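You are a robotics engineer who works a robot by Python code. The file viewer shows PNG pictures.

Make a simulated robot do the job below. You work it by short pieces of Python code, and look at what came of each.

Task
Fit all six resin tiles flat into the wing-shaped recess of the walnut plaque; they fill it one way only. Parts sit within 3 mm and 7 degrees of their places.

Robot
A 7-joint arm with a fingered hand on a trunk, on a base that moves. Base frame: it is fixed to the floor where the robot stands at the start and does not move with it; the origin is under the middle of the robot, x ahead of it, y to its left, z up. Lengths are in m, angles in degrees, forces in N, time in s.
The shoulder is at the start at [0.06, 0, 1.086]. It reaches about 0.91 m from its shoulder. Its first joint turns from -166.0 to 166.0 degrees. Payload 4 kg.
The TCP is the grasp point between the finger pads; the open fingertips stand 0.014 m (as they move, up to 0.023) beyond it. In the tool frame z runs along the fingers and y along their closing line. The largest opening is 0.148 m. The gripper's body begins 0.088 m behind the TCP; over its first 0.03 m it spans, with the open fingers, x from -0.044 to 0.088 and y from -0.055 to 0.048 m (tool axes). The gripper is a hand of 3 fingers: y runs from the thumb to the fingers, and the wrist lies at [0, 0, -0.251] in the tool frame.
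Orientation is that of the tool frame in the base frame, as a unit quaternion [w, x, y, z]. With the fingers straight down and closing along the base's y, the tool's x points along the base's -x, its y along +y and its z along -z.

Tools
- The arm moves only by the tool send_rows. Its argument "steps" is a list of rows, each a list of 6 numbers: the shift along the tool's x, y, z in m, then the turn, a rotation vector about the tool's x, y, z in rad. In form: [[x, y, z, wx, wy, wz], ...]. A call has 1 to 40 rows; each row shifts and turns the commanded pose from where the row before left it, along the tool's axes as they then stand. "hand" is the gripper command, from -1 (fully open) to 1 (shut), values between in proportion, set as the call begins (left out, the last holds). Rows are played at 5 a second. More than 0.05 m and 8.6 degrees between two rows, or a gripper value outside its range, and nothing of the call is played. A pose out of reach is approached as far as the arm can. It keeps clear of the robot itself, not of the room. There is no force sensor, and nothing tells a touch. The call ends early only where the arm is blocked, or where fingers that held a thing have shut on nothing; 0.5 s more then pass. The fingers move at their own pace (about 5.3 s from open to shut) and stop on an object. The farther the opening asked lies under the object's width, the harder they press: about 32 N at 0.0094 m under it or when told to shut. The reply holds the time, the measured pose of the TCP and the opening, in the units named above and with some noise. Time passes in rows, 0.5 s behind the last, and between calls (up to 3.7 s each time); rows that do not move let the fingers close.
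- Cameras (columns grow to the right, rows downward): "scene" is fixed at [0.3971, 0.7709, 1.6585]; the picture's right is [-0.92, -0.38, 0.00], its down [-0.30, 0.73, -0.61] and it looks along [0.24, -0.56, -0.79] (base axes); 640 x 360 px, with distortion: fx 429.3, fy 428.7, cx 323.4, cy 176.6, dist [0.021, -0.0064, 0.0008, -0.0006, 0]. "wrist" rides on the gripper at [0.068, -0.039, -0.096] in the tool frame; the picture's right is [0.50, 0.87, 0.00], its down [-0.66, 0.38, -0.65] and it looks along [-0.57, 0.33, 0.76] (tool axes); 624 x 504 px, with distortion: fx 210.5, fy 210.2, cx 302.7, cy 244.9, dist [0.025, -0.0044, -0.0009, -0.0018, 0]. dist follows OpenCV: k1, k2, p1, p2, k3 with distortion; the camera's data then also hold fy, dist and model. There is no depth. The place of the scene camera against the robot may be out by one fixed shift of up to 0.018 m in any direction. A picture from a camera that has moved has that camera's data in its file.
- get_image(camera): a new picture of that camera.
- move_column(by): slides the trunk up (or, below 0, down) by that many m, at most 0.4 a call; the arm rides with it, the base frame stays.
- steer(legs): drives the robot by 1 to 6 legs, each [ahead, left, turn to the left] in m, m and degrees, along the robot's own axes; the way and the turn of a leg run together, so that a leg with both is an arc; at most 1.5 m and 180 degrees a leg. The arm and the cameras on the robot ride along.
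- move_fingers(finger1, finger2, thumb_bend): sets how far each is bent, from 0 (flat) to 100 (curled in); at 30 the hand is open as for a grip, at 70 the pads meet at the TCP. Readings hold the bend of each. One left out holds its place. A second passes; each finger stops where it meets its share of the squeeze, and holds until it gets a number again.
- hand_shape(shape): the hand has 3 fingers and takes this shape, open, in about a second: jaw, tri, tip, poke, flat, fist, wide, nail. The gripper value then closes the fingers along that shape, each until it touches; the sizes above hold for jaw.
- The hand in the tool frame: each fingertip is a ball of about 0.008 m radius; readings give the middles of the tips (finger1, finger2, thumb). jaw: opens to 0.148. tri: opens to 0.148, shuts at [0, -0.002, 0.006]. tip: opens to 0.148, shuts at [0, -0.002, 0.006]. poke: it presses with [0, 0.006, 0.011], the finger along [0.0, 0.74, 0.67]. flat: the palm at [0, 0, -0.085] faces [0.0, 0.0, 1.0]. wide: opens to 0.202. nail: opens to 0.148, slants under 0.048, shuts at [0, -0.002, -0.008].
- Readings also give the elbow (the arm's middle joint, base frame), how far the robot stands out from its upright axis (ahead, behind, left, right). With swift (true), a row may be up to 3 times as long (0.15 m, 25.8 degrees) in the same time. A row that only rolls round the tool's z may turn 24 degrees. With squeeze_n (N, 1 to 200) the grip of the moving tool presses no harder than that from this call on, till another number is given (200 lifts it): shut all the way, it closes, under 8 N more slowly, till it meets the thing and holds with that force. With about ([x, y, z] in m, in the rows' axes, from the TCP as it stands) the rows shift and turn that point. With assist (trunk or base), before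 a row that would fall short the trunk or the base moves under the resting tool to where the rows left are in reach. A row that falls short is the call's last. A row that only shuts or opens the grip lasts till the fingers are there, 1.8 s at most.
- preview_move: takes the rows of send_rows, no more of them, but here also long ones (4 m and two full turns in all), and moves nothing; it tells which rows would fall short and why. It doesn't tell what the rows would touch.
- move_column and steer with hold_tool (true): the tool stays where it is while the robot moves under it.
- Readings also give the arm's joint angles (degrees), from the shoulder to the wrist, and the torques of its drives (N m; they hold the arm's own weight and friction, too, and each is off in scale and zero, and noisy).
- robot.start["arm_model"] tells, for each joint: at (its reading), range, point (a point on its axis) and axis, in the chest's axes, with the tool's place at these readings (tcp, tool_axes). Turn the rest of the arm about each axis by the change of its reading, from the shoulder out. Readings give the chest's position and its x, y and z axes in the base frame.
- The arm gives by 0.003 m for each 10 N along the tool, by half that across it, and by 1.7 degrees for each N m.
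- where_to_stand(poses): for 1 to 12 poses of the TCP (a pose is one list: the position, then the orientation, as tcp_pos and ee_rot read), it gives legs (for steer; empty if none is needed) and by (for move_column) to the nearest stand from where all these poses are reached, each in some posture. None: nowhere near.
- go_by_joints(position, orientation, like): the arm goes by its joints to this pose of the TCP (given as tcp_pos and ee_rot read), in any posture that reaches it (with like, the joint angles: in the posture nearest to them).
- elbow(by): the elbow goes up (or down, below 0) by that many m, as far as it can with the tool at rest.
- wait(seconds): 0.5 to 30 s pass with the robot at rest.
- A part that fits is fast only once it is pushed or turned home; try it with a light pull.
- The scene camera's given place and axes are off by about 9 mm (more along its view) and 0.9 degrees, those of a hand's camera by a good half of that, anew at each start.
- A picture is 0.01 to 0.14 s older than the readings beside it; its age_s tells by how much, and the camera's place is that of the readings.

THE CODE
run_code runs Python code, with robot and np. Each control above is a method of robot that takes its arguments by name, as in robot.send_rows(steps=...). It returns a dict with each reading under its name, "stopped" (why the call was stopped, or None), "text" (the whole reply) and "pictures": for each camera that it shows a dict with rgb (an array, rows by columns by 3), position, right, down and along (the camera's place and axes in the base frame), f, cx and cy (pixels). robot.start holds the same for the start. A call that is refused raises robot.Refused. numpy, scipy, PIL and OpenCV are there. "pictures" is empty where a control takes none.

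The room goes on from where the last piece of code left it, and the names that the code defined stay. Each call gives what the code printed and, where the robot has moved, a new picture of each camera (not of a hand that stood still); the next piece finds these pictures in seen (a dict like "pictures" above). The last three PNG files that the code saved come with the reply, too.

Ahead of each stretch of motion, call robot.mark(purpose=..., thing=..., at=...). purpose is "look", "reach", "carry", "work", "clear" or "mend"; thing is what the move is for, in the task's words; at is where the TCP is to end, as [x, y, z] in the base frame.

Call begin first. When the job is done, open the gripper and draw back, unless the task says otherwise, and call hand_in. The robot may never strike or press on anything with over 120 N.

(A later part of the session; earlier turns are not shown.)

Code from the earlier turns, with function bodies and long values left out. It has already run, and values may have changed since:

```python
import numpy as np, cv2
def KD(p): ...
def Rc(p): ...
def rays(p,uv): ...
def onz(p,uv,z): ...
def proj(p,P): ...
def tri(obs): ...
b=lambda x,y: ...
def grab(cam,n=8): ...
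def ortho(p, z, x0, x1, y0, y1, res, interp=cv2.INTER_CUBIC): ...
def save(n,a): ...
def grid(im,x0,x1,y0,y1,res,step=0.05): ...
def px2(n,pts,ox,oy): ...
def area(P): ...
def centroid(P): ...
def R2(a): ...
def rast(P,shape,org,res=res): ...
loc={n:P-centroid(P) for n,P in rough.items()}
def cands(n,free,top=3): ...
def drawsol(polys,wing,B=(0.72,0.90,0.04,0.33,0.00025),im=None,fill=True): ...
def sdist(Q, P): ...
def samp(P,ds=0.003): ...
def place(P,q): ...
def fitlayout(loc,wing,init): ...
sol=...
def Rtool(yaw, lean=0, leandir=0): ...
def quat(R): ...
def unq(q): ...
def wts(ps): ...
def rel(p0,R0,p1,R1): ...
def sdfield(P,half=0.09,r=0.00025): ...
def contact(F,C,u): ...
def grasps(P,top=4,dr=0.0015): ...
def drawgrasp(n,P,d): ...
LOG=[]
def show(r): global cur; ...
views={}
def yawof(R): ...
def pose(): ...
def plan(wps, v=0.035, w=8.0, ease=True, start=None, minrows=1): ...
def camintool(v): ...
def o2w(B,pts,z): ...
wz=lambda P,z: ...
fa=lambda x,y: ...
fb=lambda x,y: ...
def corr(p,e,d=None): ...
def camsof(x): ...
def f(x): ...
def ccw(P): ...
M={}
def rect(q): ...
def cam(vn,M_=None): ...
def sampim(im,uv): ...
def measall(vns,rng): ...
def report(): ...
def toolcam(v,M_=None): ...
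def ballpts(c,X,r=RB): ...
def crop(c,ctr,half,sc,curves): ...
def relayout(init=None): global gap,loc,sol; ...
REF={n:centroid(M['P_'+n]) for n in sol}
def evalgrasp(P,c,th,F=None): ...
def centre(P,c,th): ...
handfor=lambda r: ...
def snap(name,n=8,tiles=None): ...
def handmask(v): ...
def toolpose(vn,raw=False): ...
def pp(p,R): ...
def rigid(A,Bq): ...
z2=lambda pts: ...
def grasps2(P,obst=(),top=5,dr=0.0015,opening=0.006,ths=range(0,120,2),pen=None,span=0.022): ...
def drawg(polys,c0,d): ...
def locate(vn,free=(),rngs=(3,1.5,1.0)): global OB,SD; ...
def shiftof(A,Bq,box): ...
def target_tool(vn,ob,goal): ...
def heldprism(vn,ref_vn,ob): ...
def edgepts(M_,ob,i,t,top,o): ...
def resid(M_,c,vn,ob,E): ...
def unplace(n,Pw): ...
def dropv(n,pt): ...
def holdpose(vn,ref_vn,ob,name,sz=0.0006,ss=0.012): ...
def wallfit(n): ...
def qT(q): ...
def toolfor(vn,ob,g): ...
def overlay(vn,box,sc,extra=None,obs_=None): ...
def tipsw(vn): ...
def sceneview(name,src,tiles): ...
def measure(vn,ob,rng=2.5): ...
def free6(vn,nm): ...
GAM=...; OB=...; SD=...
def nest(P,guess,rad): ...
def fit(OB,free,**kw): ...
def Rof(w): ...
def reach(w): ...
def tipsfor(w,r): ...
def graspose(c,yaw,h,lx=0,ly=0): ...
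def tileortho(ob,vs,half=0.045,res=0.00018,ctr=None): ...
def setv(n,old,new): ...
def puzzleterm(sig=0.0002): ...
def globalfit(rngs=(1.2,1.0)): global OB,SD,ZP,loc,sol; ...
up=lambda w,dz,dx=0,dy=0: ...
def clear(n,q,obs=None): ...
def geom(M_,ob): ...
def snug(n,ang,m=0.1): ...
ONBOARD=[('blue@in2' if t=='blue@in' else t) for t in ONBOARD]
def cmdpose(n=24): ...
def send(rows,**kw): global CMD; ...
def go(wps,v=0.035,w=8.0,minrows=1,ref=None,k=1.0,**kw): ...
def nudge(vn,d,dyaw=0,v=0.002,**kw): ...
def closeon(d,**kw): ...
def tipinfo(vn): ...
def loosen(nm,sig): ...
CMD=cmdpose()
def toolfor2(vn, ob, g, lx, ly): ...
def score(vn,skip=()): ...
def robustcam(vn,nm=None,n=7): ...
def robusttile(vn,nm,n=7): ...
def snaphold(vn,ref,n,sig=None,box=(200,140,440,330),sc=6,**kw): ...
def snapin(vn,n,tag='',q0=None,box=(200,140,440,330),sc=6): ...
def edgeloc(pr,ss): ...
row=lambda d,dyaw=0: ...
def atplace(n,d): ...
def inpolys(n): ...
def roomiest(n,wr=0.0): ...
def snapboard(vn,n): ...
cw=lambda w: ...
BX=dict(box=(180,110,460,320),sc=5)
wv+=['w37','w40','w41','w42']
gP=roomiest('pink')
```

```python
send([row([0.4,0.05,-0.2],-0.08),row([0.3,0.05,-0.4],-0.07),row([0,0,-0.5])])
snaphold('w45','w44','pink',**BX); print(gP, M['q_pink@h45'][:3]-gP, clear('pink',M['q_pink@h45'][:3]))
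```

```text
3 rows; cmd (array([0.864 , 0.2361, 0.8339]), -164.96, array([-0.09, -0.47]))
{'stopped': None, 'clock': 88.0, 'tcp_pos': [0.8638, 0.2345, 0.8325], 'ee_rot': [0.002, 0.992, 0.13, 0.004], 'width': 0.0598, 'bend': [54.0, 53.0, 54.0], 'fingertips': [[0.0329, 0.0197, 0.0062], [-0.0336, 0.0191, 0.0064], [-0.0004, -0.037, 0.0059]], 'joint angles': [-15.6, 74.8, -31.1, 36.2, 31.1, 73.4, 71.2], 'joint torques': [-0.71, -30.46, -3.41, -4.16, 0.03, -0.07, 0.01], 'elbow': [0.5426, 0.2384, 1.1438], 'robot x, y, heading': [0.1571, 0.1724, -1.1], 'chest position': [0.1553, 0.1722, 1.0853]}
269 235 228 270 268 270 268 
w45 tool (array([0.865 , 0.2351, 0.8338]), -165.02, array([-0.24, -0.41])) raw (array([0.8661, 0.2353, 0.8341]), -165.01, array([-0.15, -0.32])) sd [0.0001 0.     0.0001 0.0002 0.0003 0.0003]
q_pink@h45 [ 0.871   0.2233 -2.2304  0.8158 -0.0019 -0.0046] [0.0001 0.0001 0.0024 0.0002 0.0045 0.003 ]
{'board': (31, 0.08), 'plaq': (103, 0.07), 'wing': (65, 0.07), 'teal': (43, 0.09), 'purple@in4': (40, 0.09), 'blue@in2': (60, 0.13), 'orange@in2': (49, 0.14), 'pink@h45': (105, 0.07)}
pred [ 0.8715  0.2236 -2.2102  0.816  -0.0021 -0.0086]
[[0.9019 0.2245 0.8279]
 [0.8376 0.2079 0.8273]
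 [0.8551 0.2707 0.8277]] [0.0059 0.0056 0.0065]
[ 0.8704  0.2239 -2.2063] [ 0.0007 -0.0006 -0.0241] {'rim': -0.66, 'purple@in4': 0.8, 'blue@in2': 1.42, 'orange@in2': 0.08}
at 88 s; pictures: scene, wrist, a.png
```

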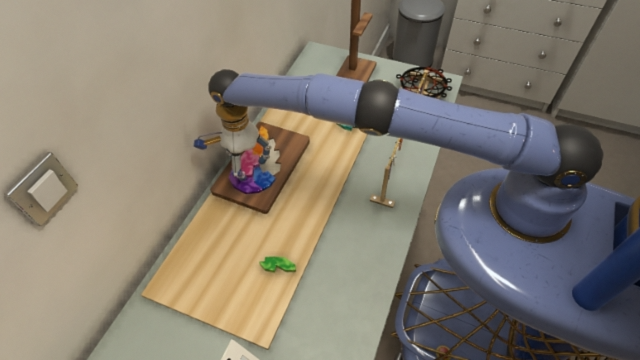

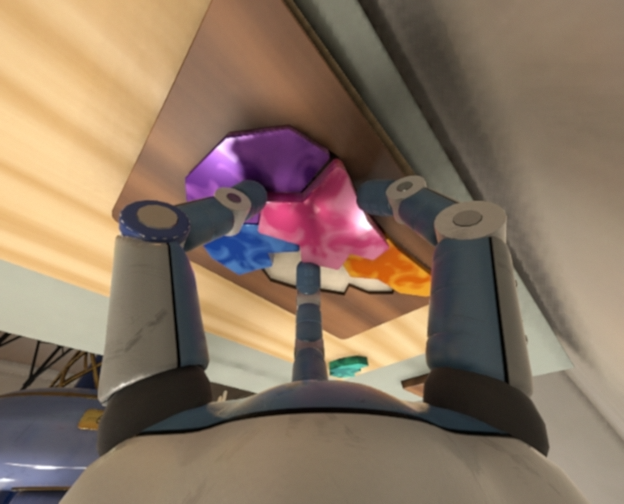

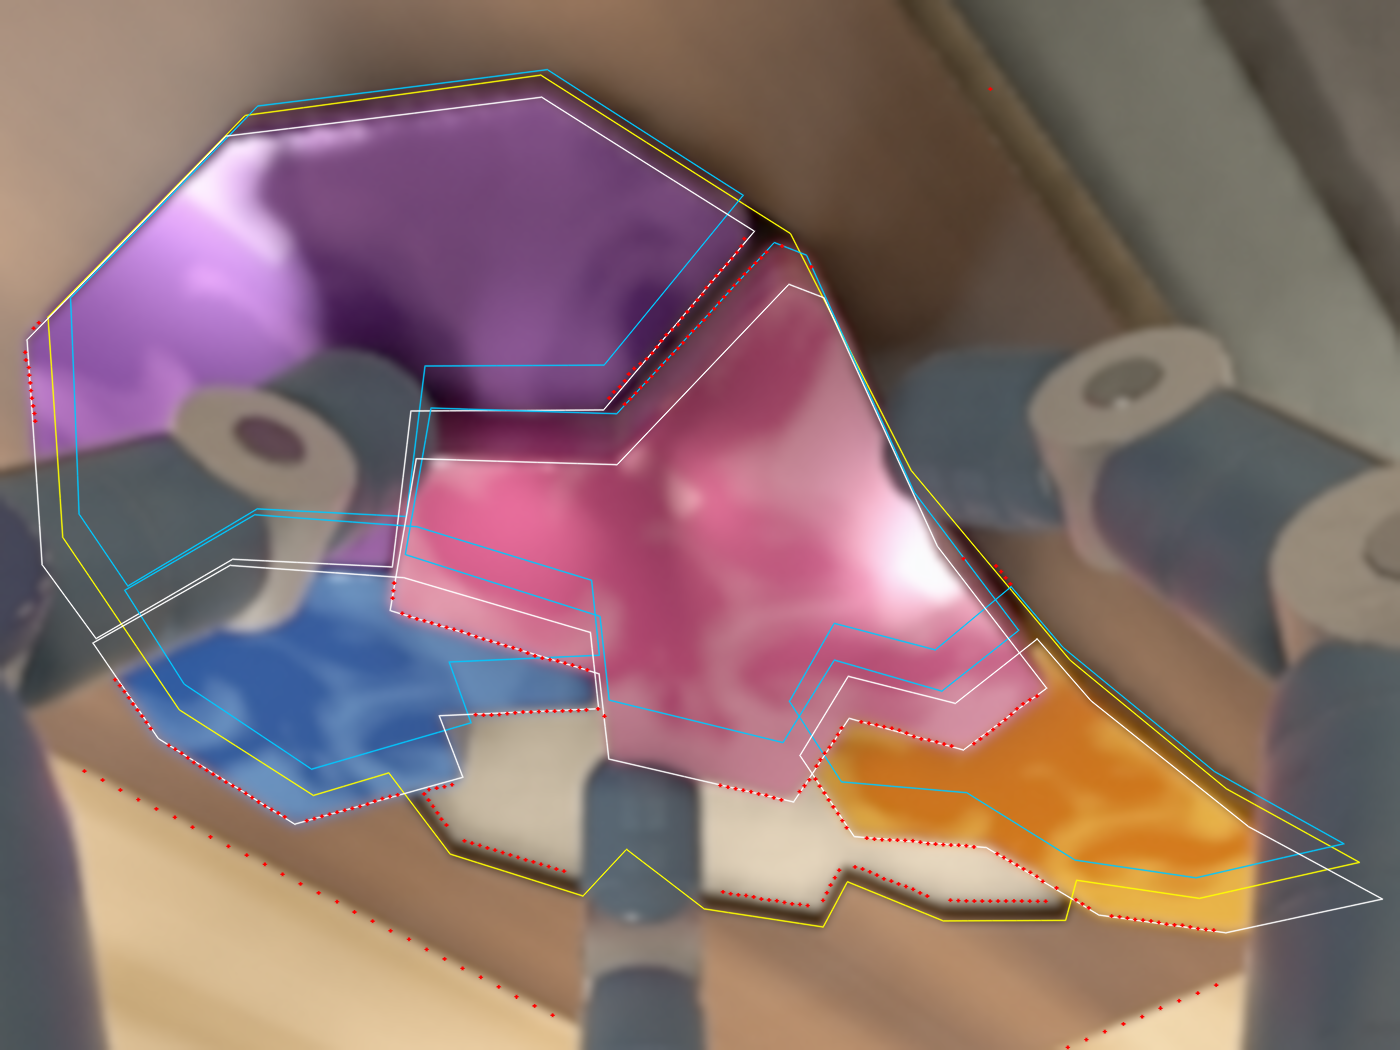

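```python
send([row([-0.25,0.2,0.1],0.3),row([-0.25,0.2,0.1],0.3),row([-0.1,0.1,0.0],0.2)])
snaphold('w46','w45','pink',**BX); print(gP, M['q_pink@h46'][:3]-gP, clear('pink',M['q_pink@h46'][:3]))
```

```text
3 rows; cmd (array([0.8634, 0.2366, 0.8341]), -164.16, array([-0.09, -0.47]))
{'stopped': None, 'clock': 89.2, 'tcp_pos': [0.8626, 0.2358, 0.8335], 'ee_rot': [0.002, 0.99, 0.139, 0.003], 'width': 0.0594, 'bend': [54.0, 53.0, 54.0], 'fingertips': [[0.0326, 0.0185, 0.0062], [-0.0339, 0.0197, 0.0055], [-0.0004, -0.037, 0.0059]], 'joint angles': [-15.8, 74.5, -31.0, 36.8, 31.0, 73.3, 70.2], 'joint torques': [-0.73, -30.67, -3.52, -4.24, 0.06, -0.08, 0.0], 'elbow': [0.5419, 0.2371, 1.1467], 'robot x, y, heading': [0.1571, 0.1724, -1.1], 'chest position': [0.1553, 0.1723, 1.0853]}
243 202 198 243 243 243 243 
w46 tool (array([0.864 , 0.2358, 0.8341]), -164.03, array([-0.22, -0.34])) raw (array([0.8628, 0.2361, 0.8334]), -164.12, array([-0.03, -0.28])) sd [0.0001 0.0001 0.0001 0.0003 0.0003 0.0003]
q_pink@h46 [ 0.8702  0.2243 -2.2053  0.8159 -0.0118 -0.0041] [0.0001 0.0001 0.0021 0.0001 0.0043 0.0027]
{'board': (32, 0.07), 'plaq': (105, 0.07), 'wing': (62, 0.13), 'teal': (38, 0.09), 'purple@in4': (13, 0.31), 'blue@in2': (58, 0.14), 'orange@in2': (51, 0.17), 'pink@h46': (97, 0.08)}
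pred [ 0.8702  0.2242 -2.2133  0.8161 -0.0031 -0.0045]
[[0.9005 0.2269 0.8281]
 [0.8369 0.2075 0.8285]
 [0.8535 0.2712 0.828 ]] [0.0051 0.0061 0.0064]
[ 0.8704  0.2239 -2.2063] [-0.0001  0.0003  0.001 ] {'rim': 0.77, 'purple@in4': 0.4, 'blue@in2': 0.5, 'orange@in2': 0.78}
at 89 s; pictures: scene, wrist, a.png
```

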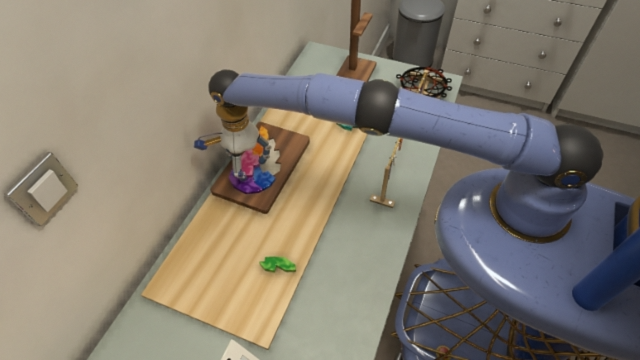

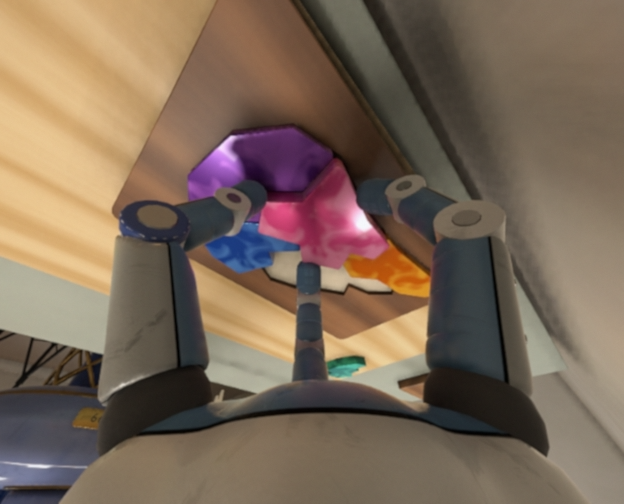

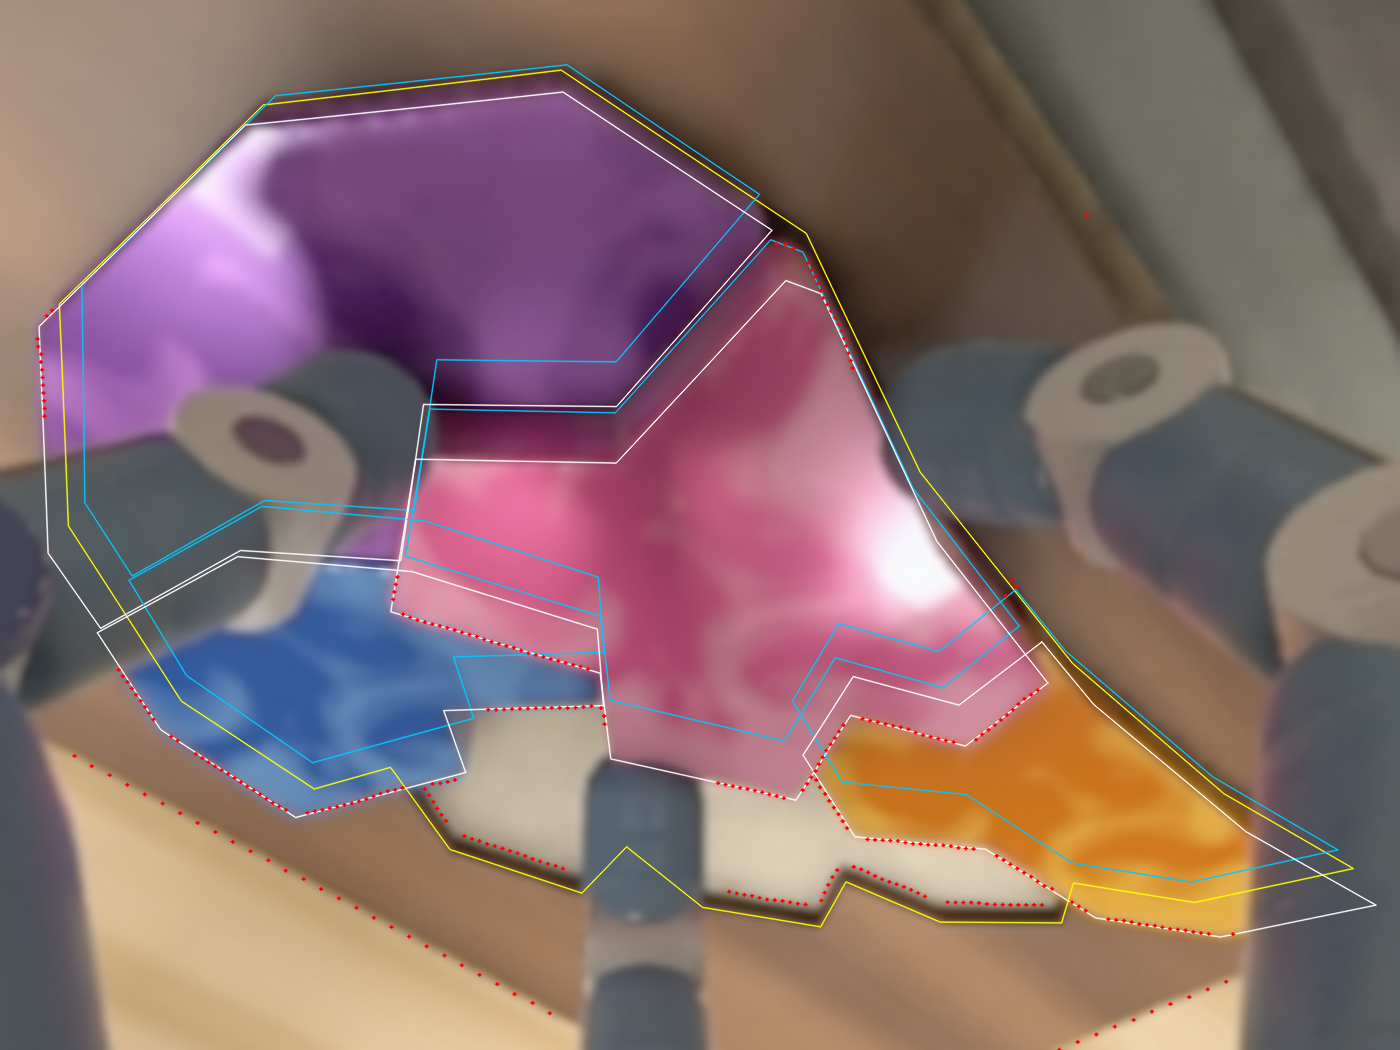

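```python
robot.mark(purpose='clear',thing='pink resin tile',at=[0.8634,0.2366,0.8341])
send([[0]*6],hand=handfor(0.044))
snapin('w47','pink',q0=gP,**BX);
```

```text
1 rows; cmd (array([0.8634, 0.2366, 0.8341]), -164.16, array([-0.09, -0.47]))
{'stopped': None, 'clock': 90.3, 'tcp_pos': [0.8628, 0.2361, 0.8338], 'ee_rot': [0.002, 0.99, 0.139, 0.003], 'width': 0.0711, 'bend': [50.0, 51.0, 51.0], 'fingertips': [[0.0382, 0.0223, 0.0055], [-0.0384, 0.022, 0.006], [0.0003, -0.0438, 0.0055]], 'joint angles': [-15.8, 74.5, -31.0, 36.7, 31.0, 73.3, 70.3], 'joint torques': [-0.4, -29.26, -3.62, -4.19, 0.03, 0.04, 0.05], 'elbow': [0.5419, 0.2371, 1.1467], 'robot x, y, heading': [0.1571, 0.1724, -1.1], 'chest position': [0.1552, 0.1723, 1.0853]}
243 195 198 243 243 243 243 
w47 tool (array([0.8642, 0.2359, 0.8345]), -164.06, array([-0.21, -0.37])) raw (array([0.863 , 0.2364, 0.8336]), -164.11, array([-0.04, -0.33])) sd [0.0001 0.0001 0.0001 0.0003 0.0003 0.0003]
q_pink@in [ 0.8702  0.2254 -2.2499] [0.0001 0.0002 0.004 ]
{'board': (32, 0.06), 'plaq': (103, 0.09), 'wing': (59, 0.12), 'teal': (38, 0.12), 'purple@in4': (2, 0.62), 'blue@in2': (62, 0.15), 'orange@in2': (52, 0.19), 'pink@in': (38, 0.16)}
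goal [ 0.8709  0.2239 -2.1992] {'rim': -0.12, 'purple@in4': -1.12, 'blue@in2': -0.97, 'orange@in2': -0.51}
free pink@in [ 0.8686  0.221  -2.2455  0.8014 -0.0301  0.0677] [0.0005 0.0019 0.0063 0.0018 0.0446 0.0254] floor 0.8054
[[0.907  0.225  0.8293]
 [0.8333 0.2042 0.8284]
 [0.8525 0.2781 0.8287]] [0.0119 0.0111 0.0123]
at 90 s; pictures: scene, wrist, a.png
```

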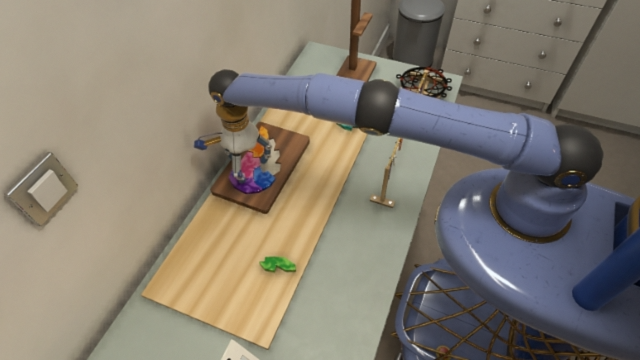

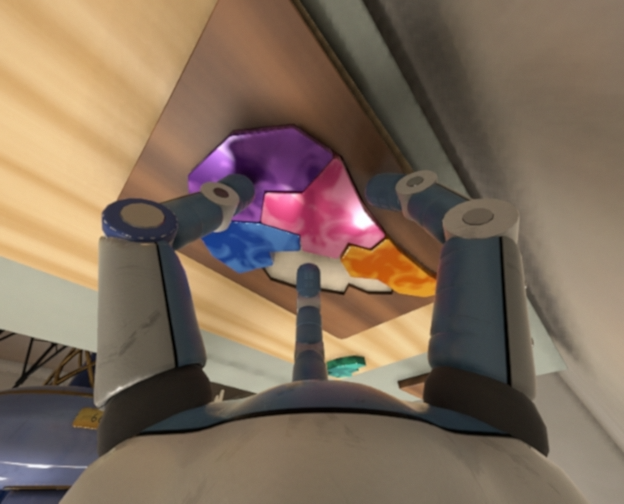

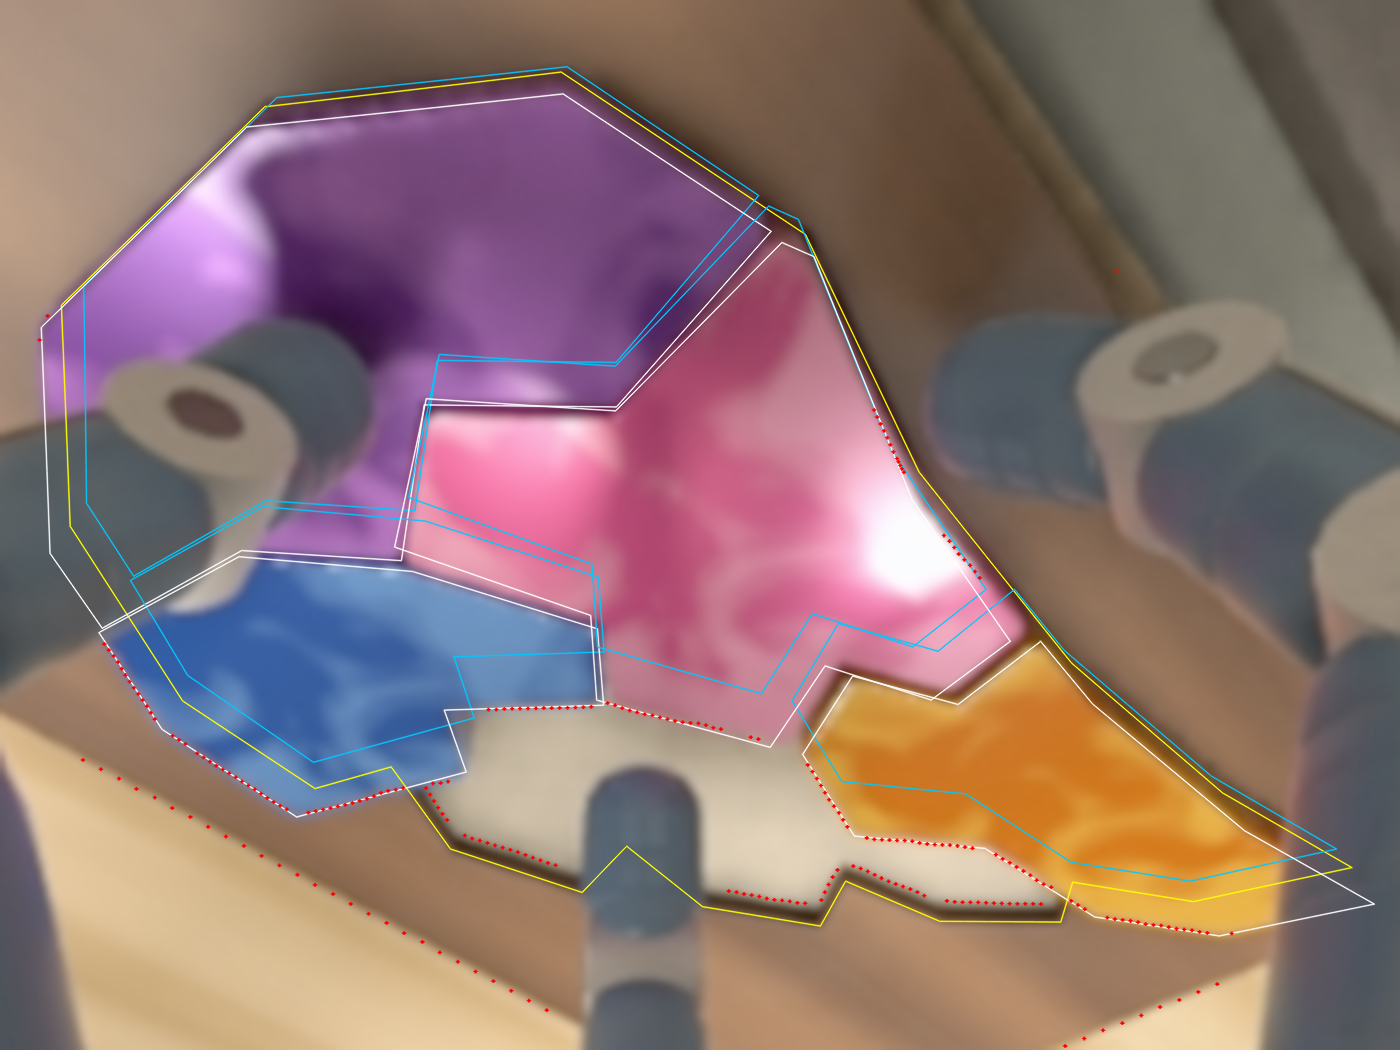

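```python
c=cam('w47'); x0,y0,x1,y1=(240,140,420,280)
im=cv2.resize(c['rgb'][y0:y1,x0:x1],None,fx=8,fy=8,interpolation=cv2.INTER_LANCZOS4); save('a.png',(255*(np.clip(im,0,255)/255)**0.8).astype(np.uint8))
```

```text
at 90 s; pictures: a.png
```

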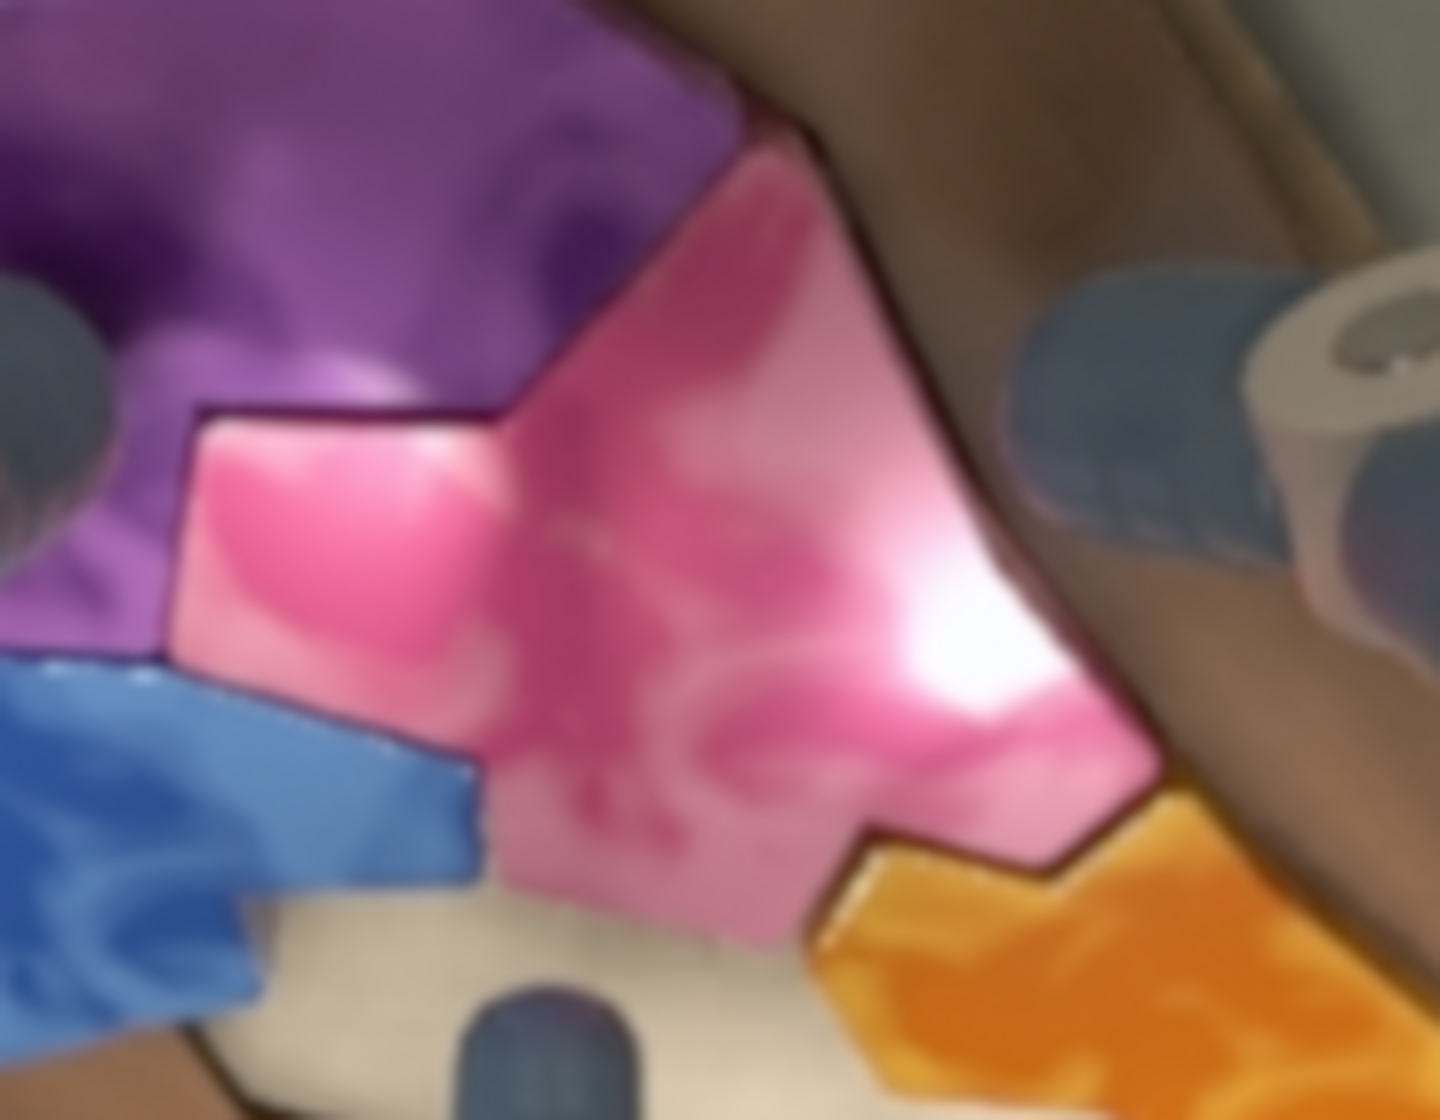

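```python
print(M['bev'],M['bias'])
measure0=measure
def seam(vn,ob,rng):
    c=cam(vn); V=views[vn]; P,zl,zh=geom(M,ob); o=c['position']; out=dict(i=[],t=[],top=[],uv=[],n=[],w=[],lum=[]); Hh,Ww=V['mask'].shape
    Os=[geom(M,k)[0] for k in V['tiles'] if k!=ob and ('@in' in k or '@f' in k)]; Hs=[geom(M,k) for k in V['tiles'] if '@h' in k]
    if not Os: return out
    for i in range(len(P)):
        A,Bq=P[i],P[(i+1)%len(P)]; L=np.linalg.norm(Bq-A); e=(Bq-A)/L; nn=np.array([e[1],-e[0]])
        ep=lambda t:edgepts(M,ob,np.full(len(t),i),t,np.full(len(t),True),o)
        X=ep(np.array([0,1.])); cc=(X-o)@c['R']
        if (cc[:,2]<0.5*np.linalg.norm(cc,axis=1)).any(): continue
        l=np.linalg.norm(np.diff(proj(c,X),axis=0))
        if l<7: continue
        tt=np.linspace(3/l,1-3/l,max(1,int((l-6)/1.5)+1)); X=ep(tt)
        uv=proj(c,X); tg=proj(c,X+np.r_[e,0]*1e-4)-uv; tg/=np.linalg.norm(tg,axis=1)[:,None]
        n=np.c_[tg[:,1],-tg[:,0]]; n*=np.sign(((proj(c,X+np.r_[nn,0]*1e-4)-uv)*n).sum(1))[:,None]
        ok=np.min([sdist(X[:,:2]+nn*0.0035,O) for O in Os],0)<-0.0005
        ok&=(uv[:,0]>8)&(uv[:,0]<Ww-9)&(uv[:,1]>8)&(uv[:,1]<Hh-9)
        for off in(-4,0,4):
            u=uv+off*n; ok&=V['mask'][np.clip(u[:,1],0,Hh-1).astype(int),np.clip(u[:,0],0,Ww-1).astype(int)]==0; D=rays(c,u)
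            for Q,l_,h_ in Hs:
                for zz in np.linspace(l_,h_,3): ok&=sdist((o+D*((zz-o[2])/D[:,2])[:,None])[:,:2],Q)>0
        ks=np.where(ok)[0]
        if not len(ks): continue
        ss=np.arange(-4.5,5.51,0.1); PR=np.mean([sampim(V['spl'],uv[ks,None]+ss[None,:,None]*n[ks,None]+d*tg[ks,None]) for d in(-.6,0,.6)],0)
        for k,pr in zip(ks,PR):
            if pr[(ss>-3)&(ss<4)].min(1).max()>215: continue
            pr=np.clip(pr,0,255)**GAM; a_=pr[(ss>-3.2)&(ss<-2.2)].mean(0); b_=pr[(ss>3.5)&(ss<4.5)].mean(0)
            if a_@b_/np.linalg.norm(a_)/np.linalg.norm(b_)>0.985: continue
            al=np.linalg.lstsq(np.c_[a_,b_],pr.T,rcond=None)[0][0]; j=np.where((al[:-1]>=.5)&(al[1:]<.5)&(np.abs(ss[:-1])<max(rng,1.5)))[0]
            if not len(j): continue
            j=j[0]; s_=ss[j]+.1*(al[j]-.5)/(al[j]-al[j+1])
            for a2,b2 in zip(out,(i,tt[k],True,uv[k]+s_*n[k],n[k],0.5,0.)): out[a2].append(b2)
    return out
GAM=1.0
def measure(vn,ob,rng=2.5):
    E=measure0(vn,ob,rng)
    if ('@in' in ob or '@f' in ob) and not vn.startswith('S'):
        F={k:np.array(x) for k,x in seam(vn,ob,rng).items()}
        if len(F['i']): E={k:np.concatenate([E[k],F[k]]) for k in E} if len(E['i']) else F
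    return E
for GAM in(1.0,2.0):
    M['q_pink@in']=gP.copy()
    locate('w47',['q_pink@in'],(1.5,1.0,1.0)); print(clear('pink',M['q_pink@in'])); free6('w47','pink@in')
    for t in ['pink@in']+ONBOARD[2:]:
        E=OB['w47',t]; r_=resid(M,cam('w47'),'w47',t,E)/E['w']; print(t,{int(i):round(float(np.median(r_[E['i']==i])),2) for i in np.unique(E['i'])})
save('a.png',overlay('w47',(180,110,460,320),5,obs_=OB))
```

```text
[0.0001] [ 0.0418  0.0965  0.0678 -0.0117  0.0448  0.0411 -0.1393  0.0072 -0.0281  0.0233 -0.0493  0.043  -0.0692  0.027  -0.0787  0.0559]
w47 tool (array([0.8642, 0.2359, 0.8346]), -164.07, array([-0.19, -0.41])) raw (array([0.863 , 0.2364, 0.8336]), -164.11, array([-0.04, -0.33])) sd [0.0001 0.0001 0.0001 0.0003 0.0003 0.0003]
q_pink@in [ 0.8704  0.225  -2.1938] [0.0001 0.0001 0.002 ]
{'board': (32, 0.05), 'plaq': (102, 0.15), 'wing': (57, 0.35), 'teal': (36, 0.24), 'purple@in4': (69, 0.08), 'blue@in2': (112, 0.13), 'orange@in2': (62, 0.16), 'pink@in': (112, 0.09)}
{'rim': 0.63, 'purple@in4': 0.01, 'blue@in2': 0.29, 'orange@in2': 1.64}
free pink@in [ 0.8695  0.2246 -2.2022  0.804  -0.0251  0.0035] [0.0003 0.0002 0.0034 0.0005 0.0088 0.0045] floor 0.8054
pink@in {0: 0.02, 1: -0.56, 2: 0.33, 3: -0.2, 4: -0.53, 5: 0.06, 7: 0.01}
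purple@in4 {1: -0.6, 2: -0.38, 5: -0.15, 6: 0.29, 7: -0.13, 8: 0.0}
blue@in2 {0: 0.06, 1: -0.53, 3: 0.07, 4: -0.37, 5: -0.38, 7: -0.03, 8: 0.22}
orange@in2 {1: -0.54, 3: 0.17, 4: 0.11, 5: 0.42, 6: -0.08, 7: -0.31}
w47 tool (array([0.8643, 0.2358, 0.8347]), -164.07, array([-0.16, -0.41])) raw (array([0.863 , 0.2364, 0.8336]), -164.11, array([-0.04, -0.33])) sd [0.0001 0.     0.0001 0.0002 0.0003 0.0003]
q_pink@in [ 0.8708  0.2246 -2.1944] [0.0001 0.0001 0.0016]
{'board': (33, 0.04), 'plaq': (102, 0.12), 'wing': (59, 0.14), 'teal': (38, 0.15), 'purple@in4': (79, 0.18), 'blue@in2': (107, 0.14), 'orange@in2': (71, 0.13), 'pink@in': (134, 0.06)}
{'rim': 0.32, 'purple@in4': 0.53, 'blue@in2': 0.83, 'orange@in2': 1.82}
free pink@in [ 0.8707  0.2246 -2.1957  0.8053 -0.0061  0.0012] [0.0002 0.0002 0.0023 0.0004 0.007  0.0039] floor 0.8054
pink@in {0: 0.02, 1: 0.0, 2: 0.04, 3: 0.04, 4: -0.61, 5: -0.17, 6: -0.06, 7: 0.24}
purple@in4 {1: -0.61, 2: -0.3, 5: 0.27, 6: 0.51, 7: 0.64, 8: 0.03}
blue@in2 {0: 0.26, 1: -0.4, 3: -0.07, 4: -0.09, 5: -0.17, 7: -0.29, 8: 0.36}
orange@in2 {0: 0.04, 1: 0.07, 2: -0.18, 3: -0.03, 4: -0.16, 5: 0.26, 6: 0.15, 7: -0.14}
at 90 s; pictures: a.png
```

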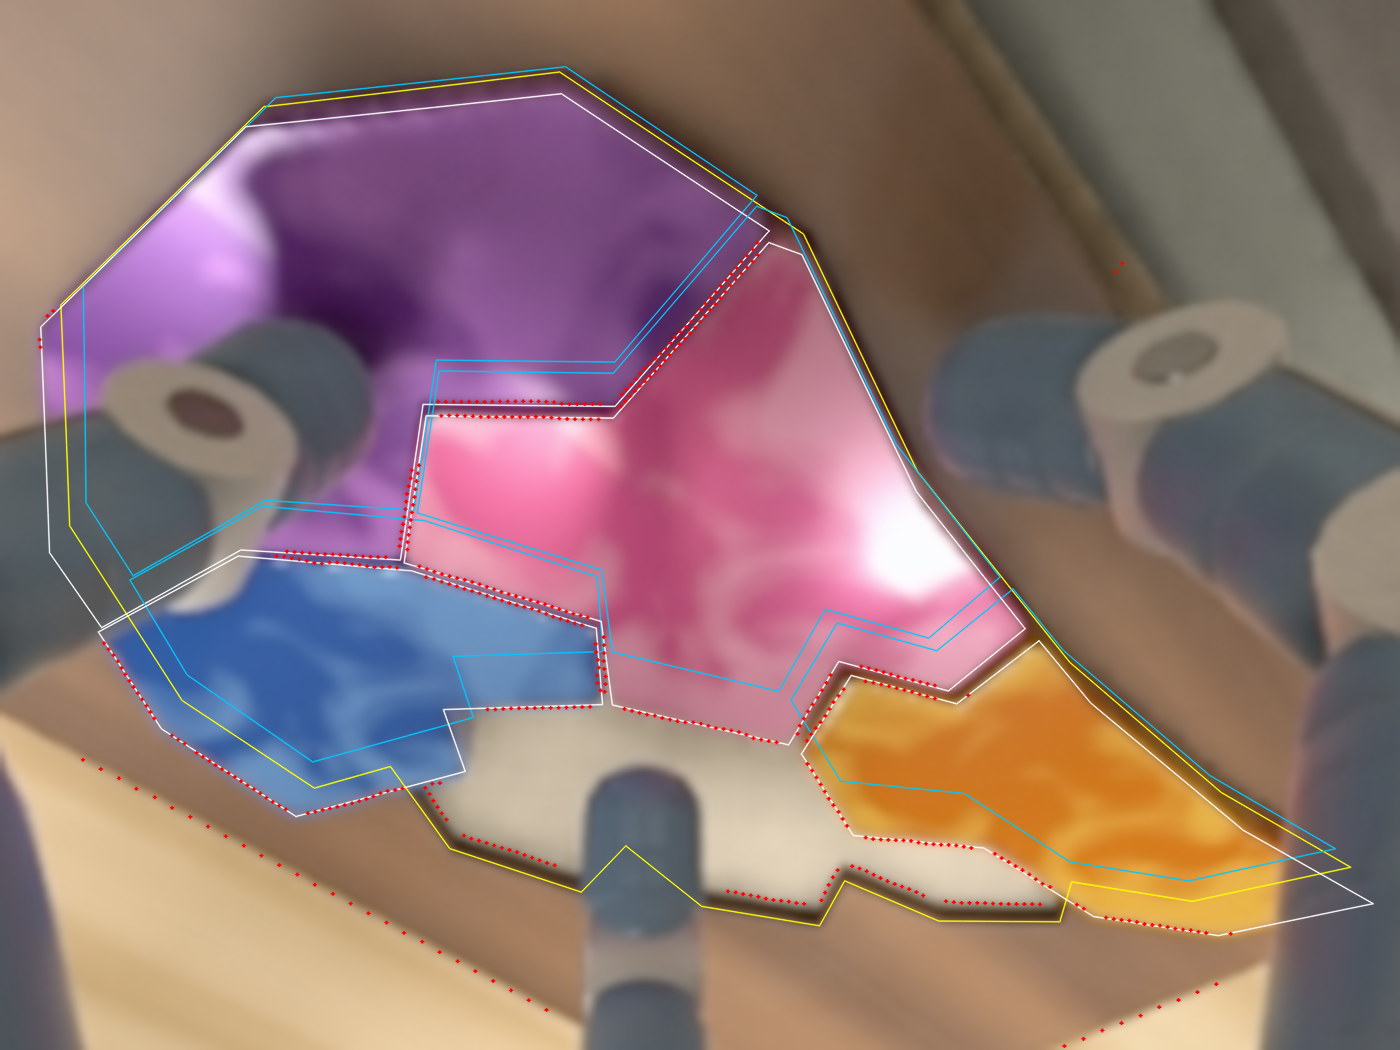

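```python
GAM=2.2; SEAM=True
def measure(vn,ob,rng=2.5):
    E=measure0(vn,ob,rng)
    if SEAM and ('@in' in ob or '@f' in ob) and not vn.startswith('S'):
        F={k:np.array(x) for k,x in seam(vn,ob,rng).items()}
        if len(F['i']):
            F['uv']=F['uv']+0.25*F['n']; F['w']=F['w']*0.6
            E={k:np.concatenate([E[k],F[k]]) for k in E} if len(E['i']) else F
    return E
ONBOARD.append('pink@in')
q_old={t:M['q_'+t].copy() for t in ONBOARD[2:]}
locate('w47',['q_'+t for t in ONBOARD[2:]],(1.5,1.0))
for t in ONBOARD[2:]:
    print(t,M['q_'+t]-q_old[t],clear(t.split('@')[0],M['q_'+t])); free6('w47',t)
for t in ONBOARD[2:5]: M['q_'+t]=q_old[t]
gG=roomiest('green'); gT=roomiest('teal')
polys={**inpolys('green'),'teal':place(loc['teal'],sol['teal'])}
save('a.png',drawsol(polys,M['wing'],(0.78,0.91,0.07,0.32,0.0002)))
print(place(loc['green'],sol['green']).round(4)); print(place(loc['teal'],sol['teal']).round(4))
```

```text
w47 tool (array([0.8639, 0.236 , 0.8344]), -164.02, array([-0.21, -0.39])) raw (array([0.863 , 0.2364, 0.8336]), -164.11, array([-0.04, -0.33])) sd [0.0001 0.0001 0.0001 0.0003 0.0004 0.0004]
q_purple@in4 [ 0.8521  0.2786 -0.1568] [0.0001 0.0001 0.0023]
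q_blue@in2 [ 0.8149  0.2475 -2.137 ] [0.0001 0.0001 0.0025]
q_orange@in2 [0.8756 0.1431 2.0819] [0.0001 0.0001 0.0019]
q_pink@in [ 0.8704  0.2249 -2.1938] [0.0001 0.0001 0.0025]
{'board': (32, 0.07), 'plaq': (103, 0.06), 'wing': (59, 0.1), 'teal': (38, 0.11), 'purple@in4': (77, 0.05), 'blue@in2': (107, 0.09), 'orange@in2': (71, 0.09), 'pink@in': (133, 0.04)}
purple@in4 [-0.0001  0.0004 -0.004 ] {'rim': -0.22, 'blue@in2': 0.7, 'orange@in2': 54.98, 'pink@in': 0.44}
free purple@in4 [ 0.8516  0.2785 -0.171   0.8048 -0.0363  0.0002] [0.0007 0.0001 0.0145 0.0009 0.0309 0.0287] floor 0.8054
blue@in2 [-0.0003  0.0001 -0.0058] {'rim': -0.15, 'purple@in4': 0.7, 'orange@in2': 32.69, 'pink@in': 0.56}
free blue@in2 [ 0.8159  0.248  -2.1168  0.8065  0.0181 -0.0246] [0.0004 0.0002 0.0066 0.0004 0.0056 0.0081] floor 0.8054
orange@in2 [-0.0001  0.0002  0.008 ] {'rim': -0.12, 'purple@in4': 54.98, 'blue@in2': 32.69, 'pink@in': 1.96}
free orange@in2 [ 0.8759  0.1439  2.0833  0.8061 -0.0065 -0.0026] [0.0004 0.0009 0.0049 0.0007 0.0073 0.0058] floor 0.8054
pink@in [-0.0004  0.0003  0.0006] {'rim': 0.64, 'purple@in4': 0.44, 'blue@in2': 0.56, 'orange@in2': 1.96}
free pink@in [ 0.8705  0.225  -2.1946  0.8055 -0.006   0.0004] [0.0003 0.0003 0.0035 0.0006 0.0101 0.0061] floor 0.8054
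roomiest [0.839  0.1496 1.9376] [ 0.0001 -0.0001 -0.    ] {'rim': 0.61, 'purple@in4': 72.32, 'blue@in2': 35.45, 'orange@in2': 0.61, 'pink@in': 21.53}
roomiest [ 0.8205  0.2012 -0.7167] [0.0002 0.     0.0003] {'rim': 0.71, 'purple@in4': 28.49, 'blue@in2': 0.87, 'orange@in2': 1.48, 'pink@in': 0.71}
[[0.811  0.1619]
 [0.8232 0.1422]
 [0.8351 0.1501]
 [0.8409 0.1264]
 [0.8572 0.1104]
 [0.8644 0.1195]
 [0.8604 0.1496]
 [0.8466 0.1676]
 [0.8311 0.1829]
 [0.8234 0.1754]
 [0.8131 0.1847]]
[[0.8524 0.1905]
 [0.8384 0.2164]
 [0.8214 0.2313]
 [0.8136 0.22  ]
 [0.7987 0.2273]
 [0.7894 0.2065]
 [0.7971 0.182 ]
 [0.8135 0.186 ]
 [0.8232 0.1766]
 [0.831  0.1843]
 [0.8466 0.1691]]
at 90 s; pictures: a.png
```

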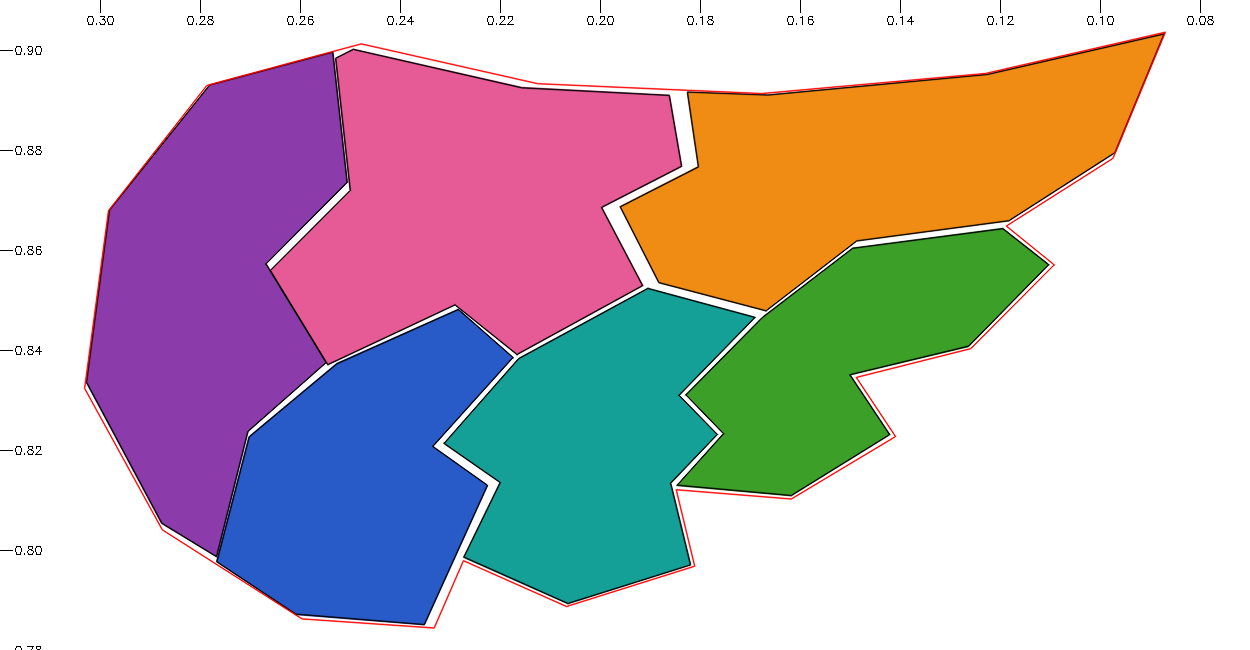

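```python
def unplace(n,X,q=None):
    q=sol[n] if q is None else q; c_,s_=np.cos(q[2]),np.sin(q[2]); return (np.array(X)-q[:2])@np.array([[c_,-s_],[s_,c_]])
cpl=np.array([0.8230,0.1712]); thp=40
cl=unplace('green',cpl); cG=cl+REF['green']; thG=thp-np.degrees(sol['green'][2]); yawG=thG-30
print(cG,thG,yawG,evalgrasp(M['P_green'],cG,thG))
wG=graspose(cG,yawG,0.0024); print(wG,reach(wG),reach([*cpl,0.8255,10]))
Pp=place(loc['green'],sol['green'])
for k,rr in enumerate([(0.020,0.022,0.024),(0.016,0.018,0.02),(0.032,0.034,0.036,0.04,0.044,0.05,0.056)]):
    u=np.array([np.cos(np.radians(thp+120*k)),np.sin(np.radians(thp+120*k))]); X=cpl+np.array(rr)[:,None]*u; print(k,rr,sdist(X,Pp)*1000,sdist(X,geom(M,'orange@in2')[0])*1000,sdist(X,geom(M,'pink@in')[0])*1000)
save('a.png',np.hstack([drawg(inpolys('green'),sol['green'][:2],dict(c=cpl,th=thp,r=[0.0226,0.0196,0.035])),drawg({'green':M['P_green']},REF['green'],dict(c=cG,th=thG,r=[0.056]*3))]))
for l in LOG[-60:]:
    if l.get('bend'): print(l['clock'],l['bend'],np.linalg.norm(np.array(l['fingertips'])[:,:2],axis=1).round(4),np.array(l['fingertips'])[:,2])
```

```text
[0.7035 0.4437] -71.01635182068189 -101.01635182068189 (array([0.0226, 0.0203, 0.0358]), array([ 5.378 , 14.7931, 23.5797]))
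[0.7034663504366052, 0.4437424187736347, 0.8074, np.float64(-101.01635182068189), 0, 0] 0.5593 0.6079
0 (0.02, 0.022, 0.024) [5.886  7.8772 9.8684] [13.6647 12.5104 11.3561] [16.4661 14.5047 12.5434]
1 (0.016, 0.018, 0.02) [4.3539 6.2876 8.2213] [41.1467 43.1354 45.1251] [46.6362 47.9558 49.2754]
2 (0.032, 0.034, 0.036, 0.04, 0.044, 0.05, 0.056) [ 5.051   6.884   8.717   9.339   9.5866 10.1874 13.0718] [31.953  32.8805 33.8079 33.9177 33.7479 33.4933 33.2387] [57.3474 58.9929 60.6597 64.0506 67.5081 72.7987 78.1919]
0.0 [30.0, 30.0, 30.0] [0.0821 0.0822 0.0815] [0.0063 0.0058 0.0054]
2.7 [30.0, 30.0, 30.0] [0.0821 0.0822 0.0815] [0.0063 0.0058 0.0054]
5.6 [30.0, 30.0, 30.0] [0.0821 0.0822 0.0815] [0.0063 0.0058 0.0054]
8.3 [30.0, 30.0, 30.0] [0.0821 0.0822 0.0815] [0.0063 0.0058 0.0054]
11.6 [52.0, 52.0, 52.0] [0.0418 0.0416 0.0413] [0.0063 0.0056 0.0057]
13.3 [52.0, 52.0, 52.0] [0.0418 0.042  0.0413] [0.0063 0.0058 0.0057]
14.4 [52.0, 51.0, 52.0] [0.0419 0.042  0.0402] [0.0052 0.0054 0.0062]
15.2 [52.0, 52.0, 51.0] [0.0411 0.0402 0.0423] [0.0059 0.0061 0.0065]
16.5 [58.0, 57.0, 56.0] [0.0311 0.0325 0.0328] [0.0053 0.0052 0.0046]
17.8 [58.0, 57.0, 56.0] [0.0311 0.0325 0.0328] [0.0053 0.0052 0.0046]
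20.6 [58.0, 57.0, 56.0] [0.0315 0.033  0.0328] [0.0047 0.0054 0.0046]
21.8 [58.0, 57.0, 56.0] [0.0315 0.033  0.0328] [0.0047 0.0054 0.0046]
22.7 [57.0, 57.0, 56.0] [0.0313 0.0326 0.0328] [0.006  0.0046 0.0046]
23.6 [56.0, 55.0, 54.0] [0.0335 0.0366 0.0368] [0.0063 0.0064 0.006 ]
25.7 [47.0, 47.0, 47.0] [0.0507 0.0494 0.0487] [0.006  0.0059 0.0065]
26.6 [47.0, 47.0, 47.0] [0.0507 0.0494 0.0487] [0.006  0.0059 0.0065]
27.3 [47.0, 47.0, 47.0] [0.0507 0.0494 0.0487] [0.006  0.0059 0.0065]
31.2 [54.0, 54.0, 54.0] [0.0378 0.0375 0.038 ] [0.0063 0.0058 0.006 ]
32.5 [54.0, 54.0, 54.0] [0.0378 0.0375 0.038 ] [0.0063 0.0058 0.006 ]
34.3 [54.0, 54.0, 54.0] [0.0378 0.0375 0.038 ] [0.0063 0.0058 0.006 ]
36.4 [59.0, 58.0, 58.0] [0.0289 0.0292 0.03  ] [0.0057 0.0057 0.0065]
37.6 [59.0, 59.0, 58.0] [0.0282 0.0294 0.03  ] [0.005  0.0049 0.0065]
42.0 [59.0, 58.0, 58.0] [0.0285 0.0292 0.031 ] [0.0069 0.0063 0.007 ]
43.2 [59.0, 58.0, 58.0] [0.0285 0.029  0.031 ] [0.0069 0.0064 0.007 ]
44.5 [55.0, 55.0, 56.0] [0.0361 0.0377 0.0357] [0.0056 0.0061 0.0064]
48.0 [43.0, 44.0, 45.0] [0.0564 0.0557 0.0557] [0.006  0.0062 0.0061]
50.7 [56.0, 55.0, 56.0] [0.0347 0.0344 0.0354] [0.0066 0.0058 0.0061]
51.9 [56.0, 55.0, 56.0] [0.0347 0.0344 0.0354] [0.0066 0.0058 0.0061]
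53.2 [60.0, 60.0, 61.0] [0.0265 0.0266 0.0246] [0.0064 0.0045 0.0059]
54.4 [59.0, 60.0, 61.0] [0.0277 0.0268 0.0231] [0.0061 0.0044 0.0049]
58.6 [59.0, 60.0, 61.0] [0.0275 0.0273 0.0231] [0.0063 0.0045 0.0049]
60.9 [59.0, 60.0, 61.0] [0.0275 0.0273 0.0231] [0.0063 0.0045 0.0049]
62.6 [59.0, 60.0, 61.0] [0.0275 0.0273 0.0231] [0.0063 0.0045 0.0049]
64.4 [60.0, 60.0, 61.0] [0.0265 0.0273 0.0231] [0.0057 0.0045 0.0049]
65.5 [60.0, 60.0, 61.0] [0.0265 0.0273 0.0231] [0.0057 0.0045 0.0049]
66.7 [56.0, 56.0, 57.0] [0.0338 0.0341 0.033 ] [0.0054 0.0063 0.0059]
68.9 [56.0, 56.0, 56.0] [0.0338 0.0344 0.033 ] [0.0054 0.0059 0.0059]
72.3 [49.0, 49.0, 50.0] [0.0456 0.0461 0.0459] [0.0058 0.0062 0.0064]
73.8 [49.0, 49.0, 50.0] [0.0456 0.0461 0.0459] [0.0058 0.0062 0.0064]
75.1 [53.0, 53.0, 54.0] [0.0394 0.0395 0.0385] [0.0063 0.0059 0.0057]
76.3 [57.0, 57.0, 55.0] [0.0333 0.0328 0.0335] [0.0047 0.0047 0.0054]
77.3 [50.0, 50.0, 50.0] [0.0447 0.0463 0.046 ] [0.0063 0.0057 0.0053]
78.8 [50.0, 50.0, 50.0] [0.0447 0.0463 0.046 ] [0.0063 0.0057 0.0053]
80.1 [54.0, 53.0, 54.0] [0.0382 0.0385 0.037 ] [0.0062 0.005  0.0059]
81.2 [54.0, 54.0, 54.0] [0.0382 0.0385 0.037 ] [0.0062 0.005  0.0059]
86.3 [54.0, 53.0, 54.0] [0.0382 0.0387 0.037 ] [0.0062 0.0051 0.0059]
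87.1 [54.0, 53.0, 54.0] [0.0382 0.0387 0.037 ] [0.0062 0.0051 0.0059]
88.0 [54.0, 53.0, 54.0] [0.0383 0.0386 0.037 ] [0.0062 0.0064 0.0059]
89.2 [54.0, 53.0, 54.0] [0.0375 0.0392 0.037 ] [0.0062 0.0055 0.0059]
90.3 [50.0, 51.0, 51.0] [0.0442 0.0443 0.0438] [0.0055 0.006  0.0055]
at 90 s; pictures: a.png
```

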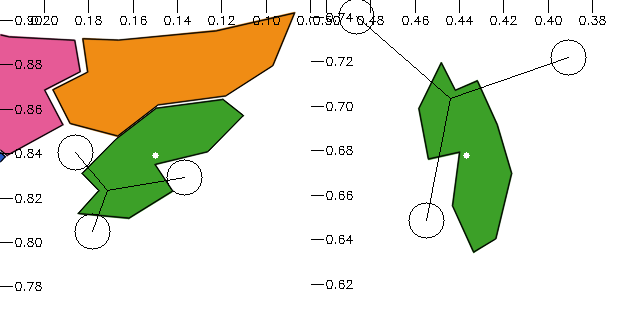

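```python
robot.mark(purpose='reach',thing='green resin tile',at=[round(x,4) for x in wG[:3]])
wG=[float(x) for x in wG]
p=CMD[0]; w_=cw(wG)
go([[p[0]-0.002,p[1]+0.003,p[2]+0.018,-162],[0.80,0.32,0.862,-138],up(w_,0.04,0.008,-0.01),up(w_,0.020)],v=0.03,hand=handfor(0.056))
snapboard('w48','green');
```

```text
12 rows; cmd (array([0.7019, 0.4437, 0.8271]), -101.02, array([-0., -0.]))
{'stopped': None, 'clock': 93.1, 'tcp_pos': [0.7017, 0.4428, 0.8274], 'ee_rot': [0.0, 0.771, 0.637, 0.001], 'width': 0.096, 'bend': [44.0, 44.0, 45.0], 'fingertips': [[0.0482, 0.0282, 0.0065], [-0.0479, 0.0284, 0.0055], [0.0, -0.0558, 0.0055]], 'joint angles': [-42.7, 54.0, -20.7, 78.9, 21.8, 51.0, 26.1], 'joint torques': [-0.24, -26.39, -3.17, -3.74, 0.09, -0.06, 0.0], 'elbow': [0.4404, 0.3571, 1.2568], 'robot x, y, heading': [0.1571, 0.1724, -1.1], 'chest position': [0.1551, 0.1723, 1.0848]}
78 78 78 78 78 
w48 tool (array([0.7019, 0.4424, 0.8276]), -100.86, array([ 0.05, -0.01])) raw (array([0.7015, 0.4425, 0.8279]), -100.91, array([ 0.17, -0.08])) sd [0.0002 0.0003 0.0001 0.0004 0.0007 0.0005]
q_green@b48 [0.6778 0.4365 0.008 ] [0.0001 0.0003 0.0018]
{'board': (33, 0.05), 'plaq': (9, 0.04), 'teal': (13, 0.07), 'purple@in4': (32, 0.17), 'blue@in2': (22, 0.11), 'orange@in2': (5, 0.01), 'pink@in': (42, 0.1), 'green@b48': (117, 0.07)}
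was [0.6776 0.4366]
[[0.7386 0.4844 0.8212]
 [0.7207 0.39   0.8221]
 [0.6471 0.4529 0.8221]] [0.0406 0.0421 0.0126]
at 93 s; pictures: scene, wrist, a.png
```

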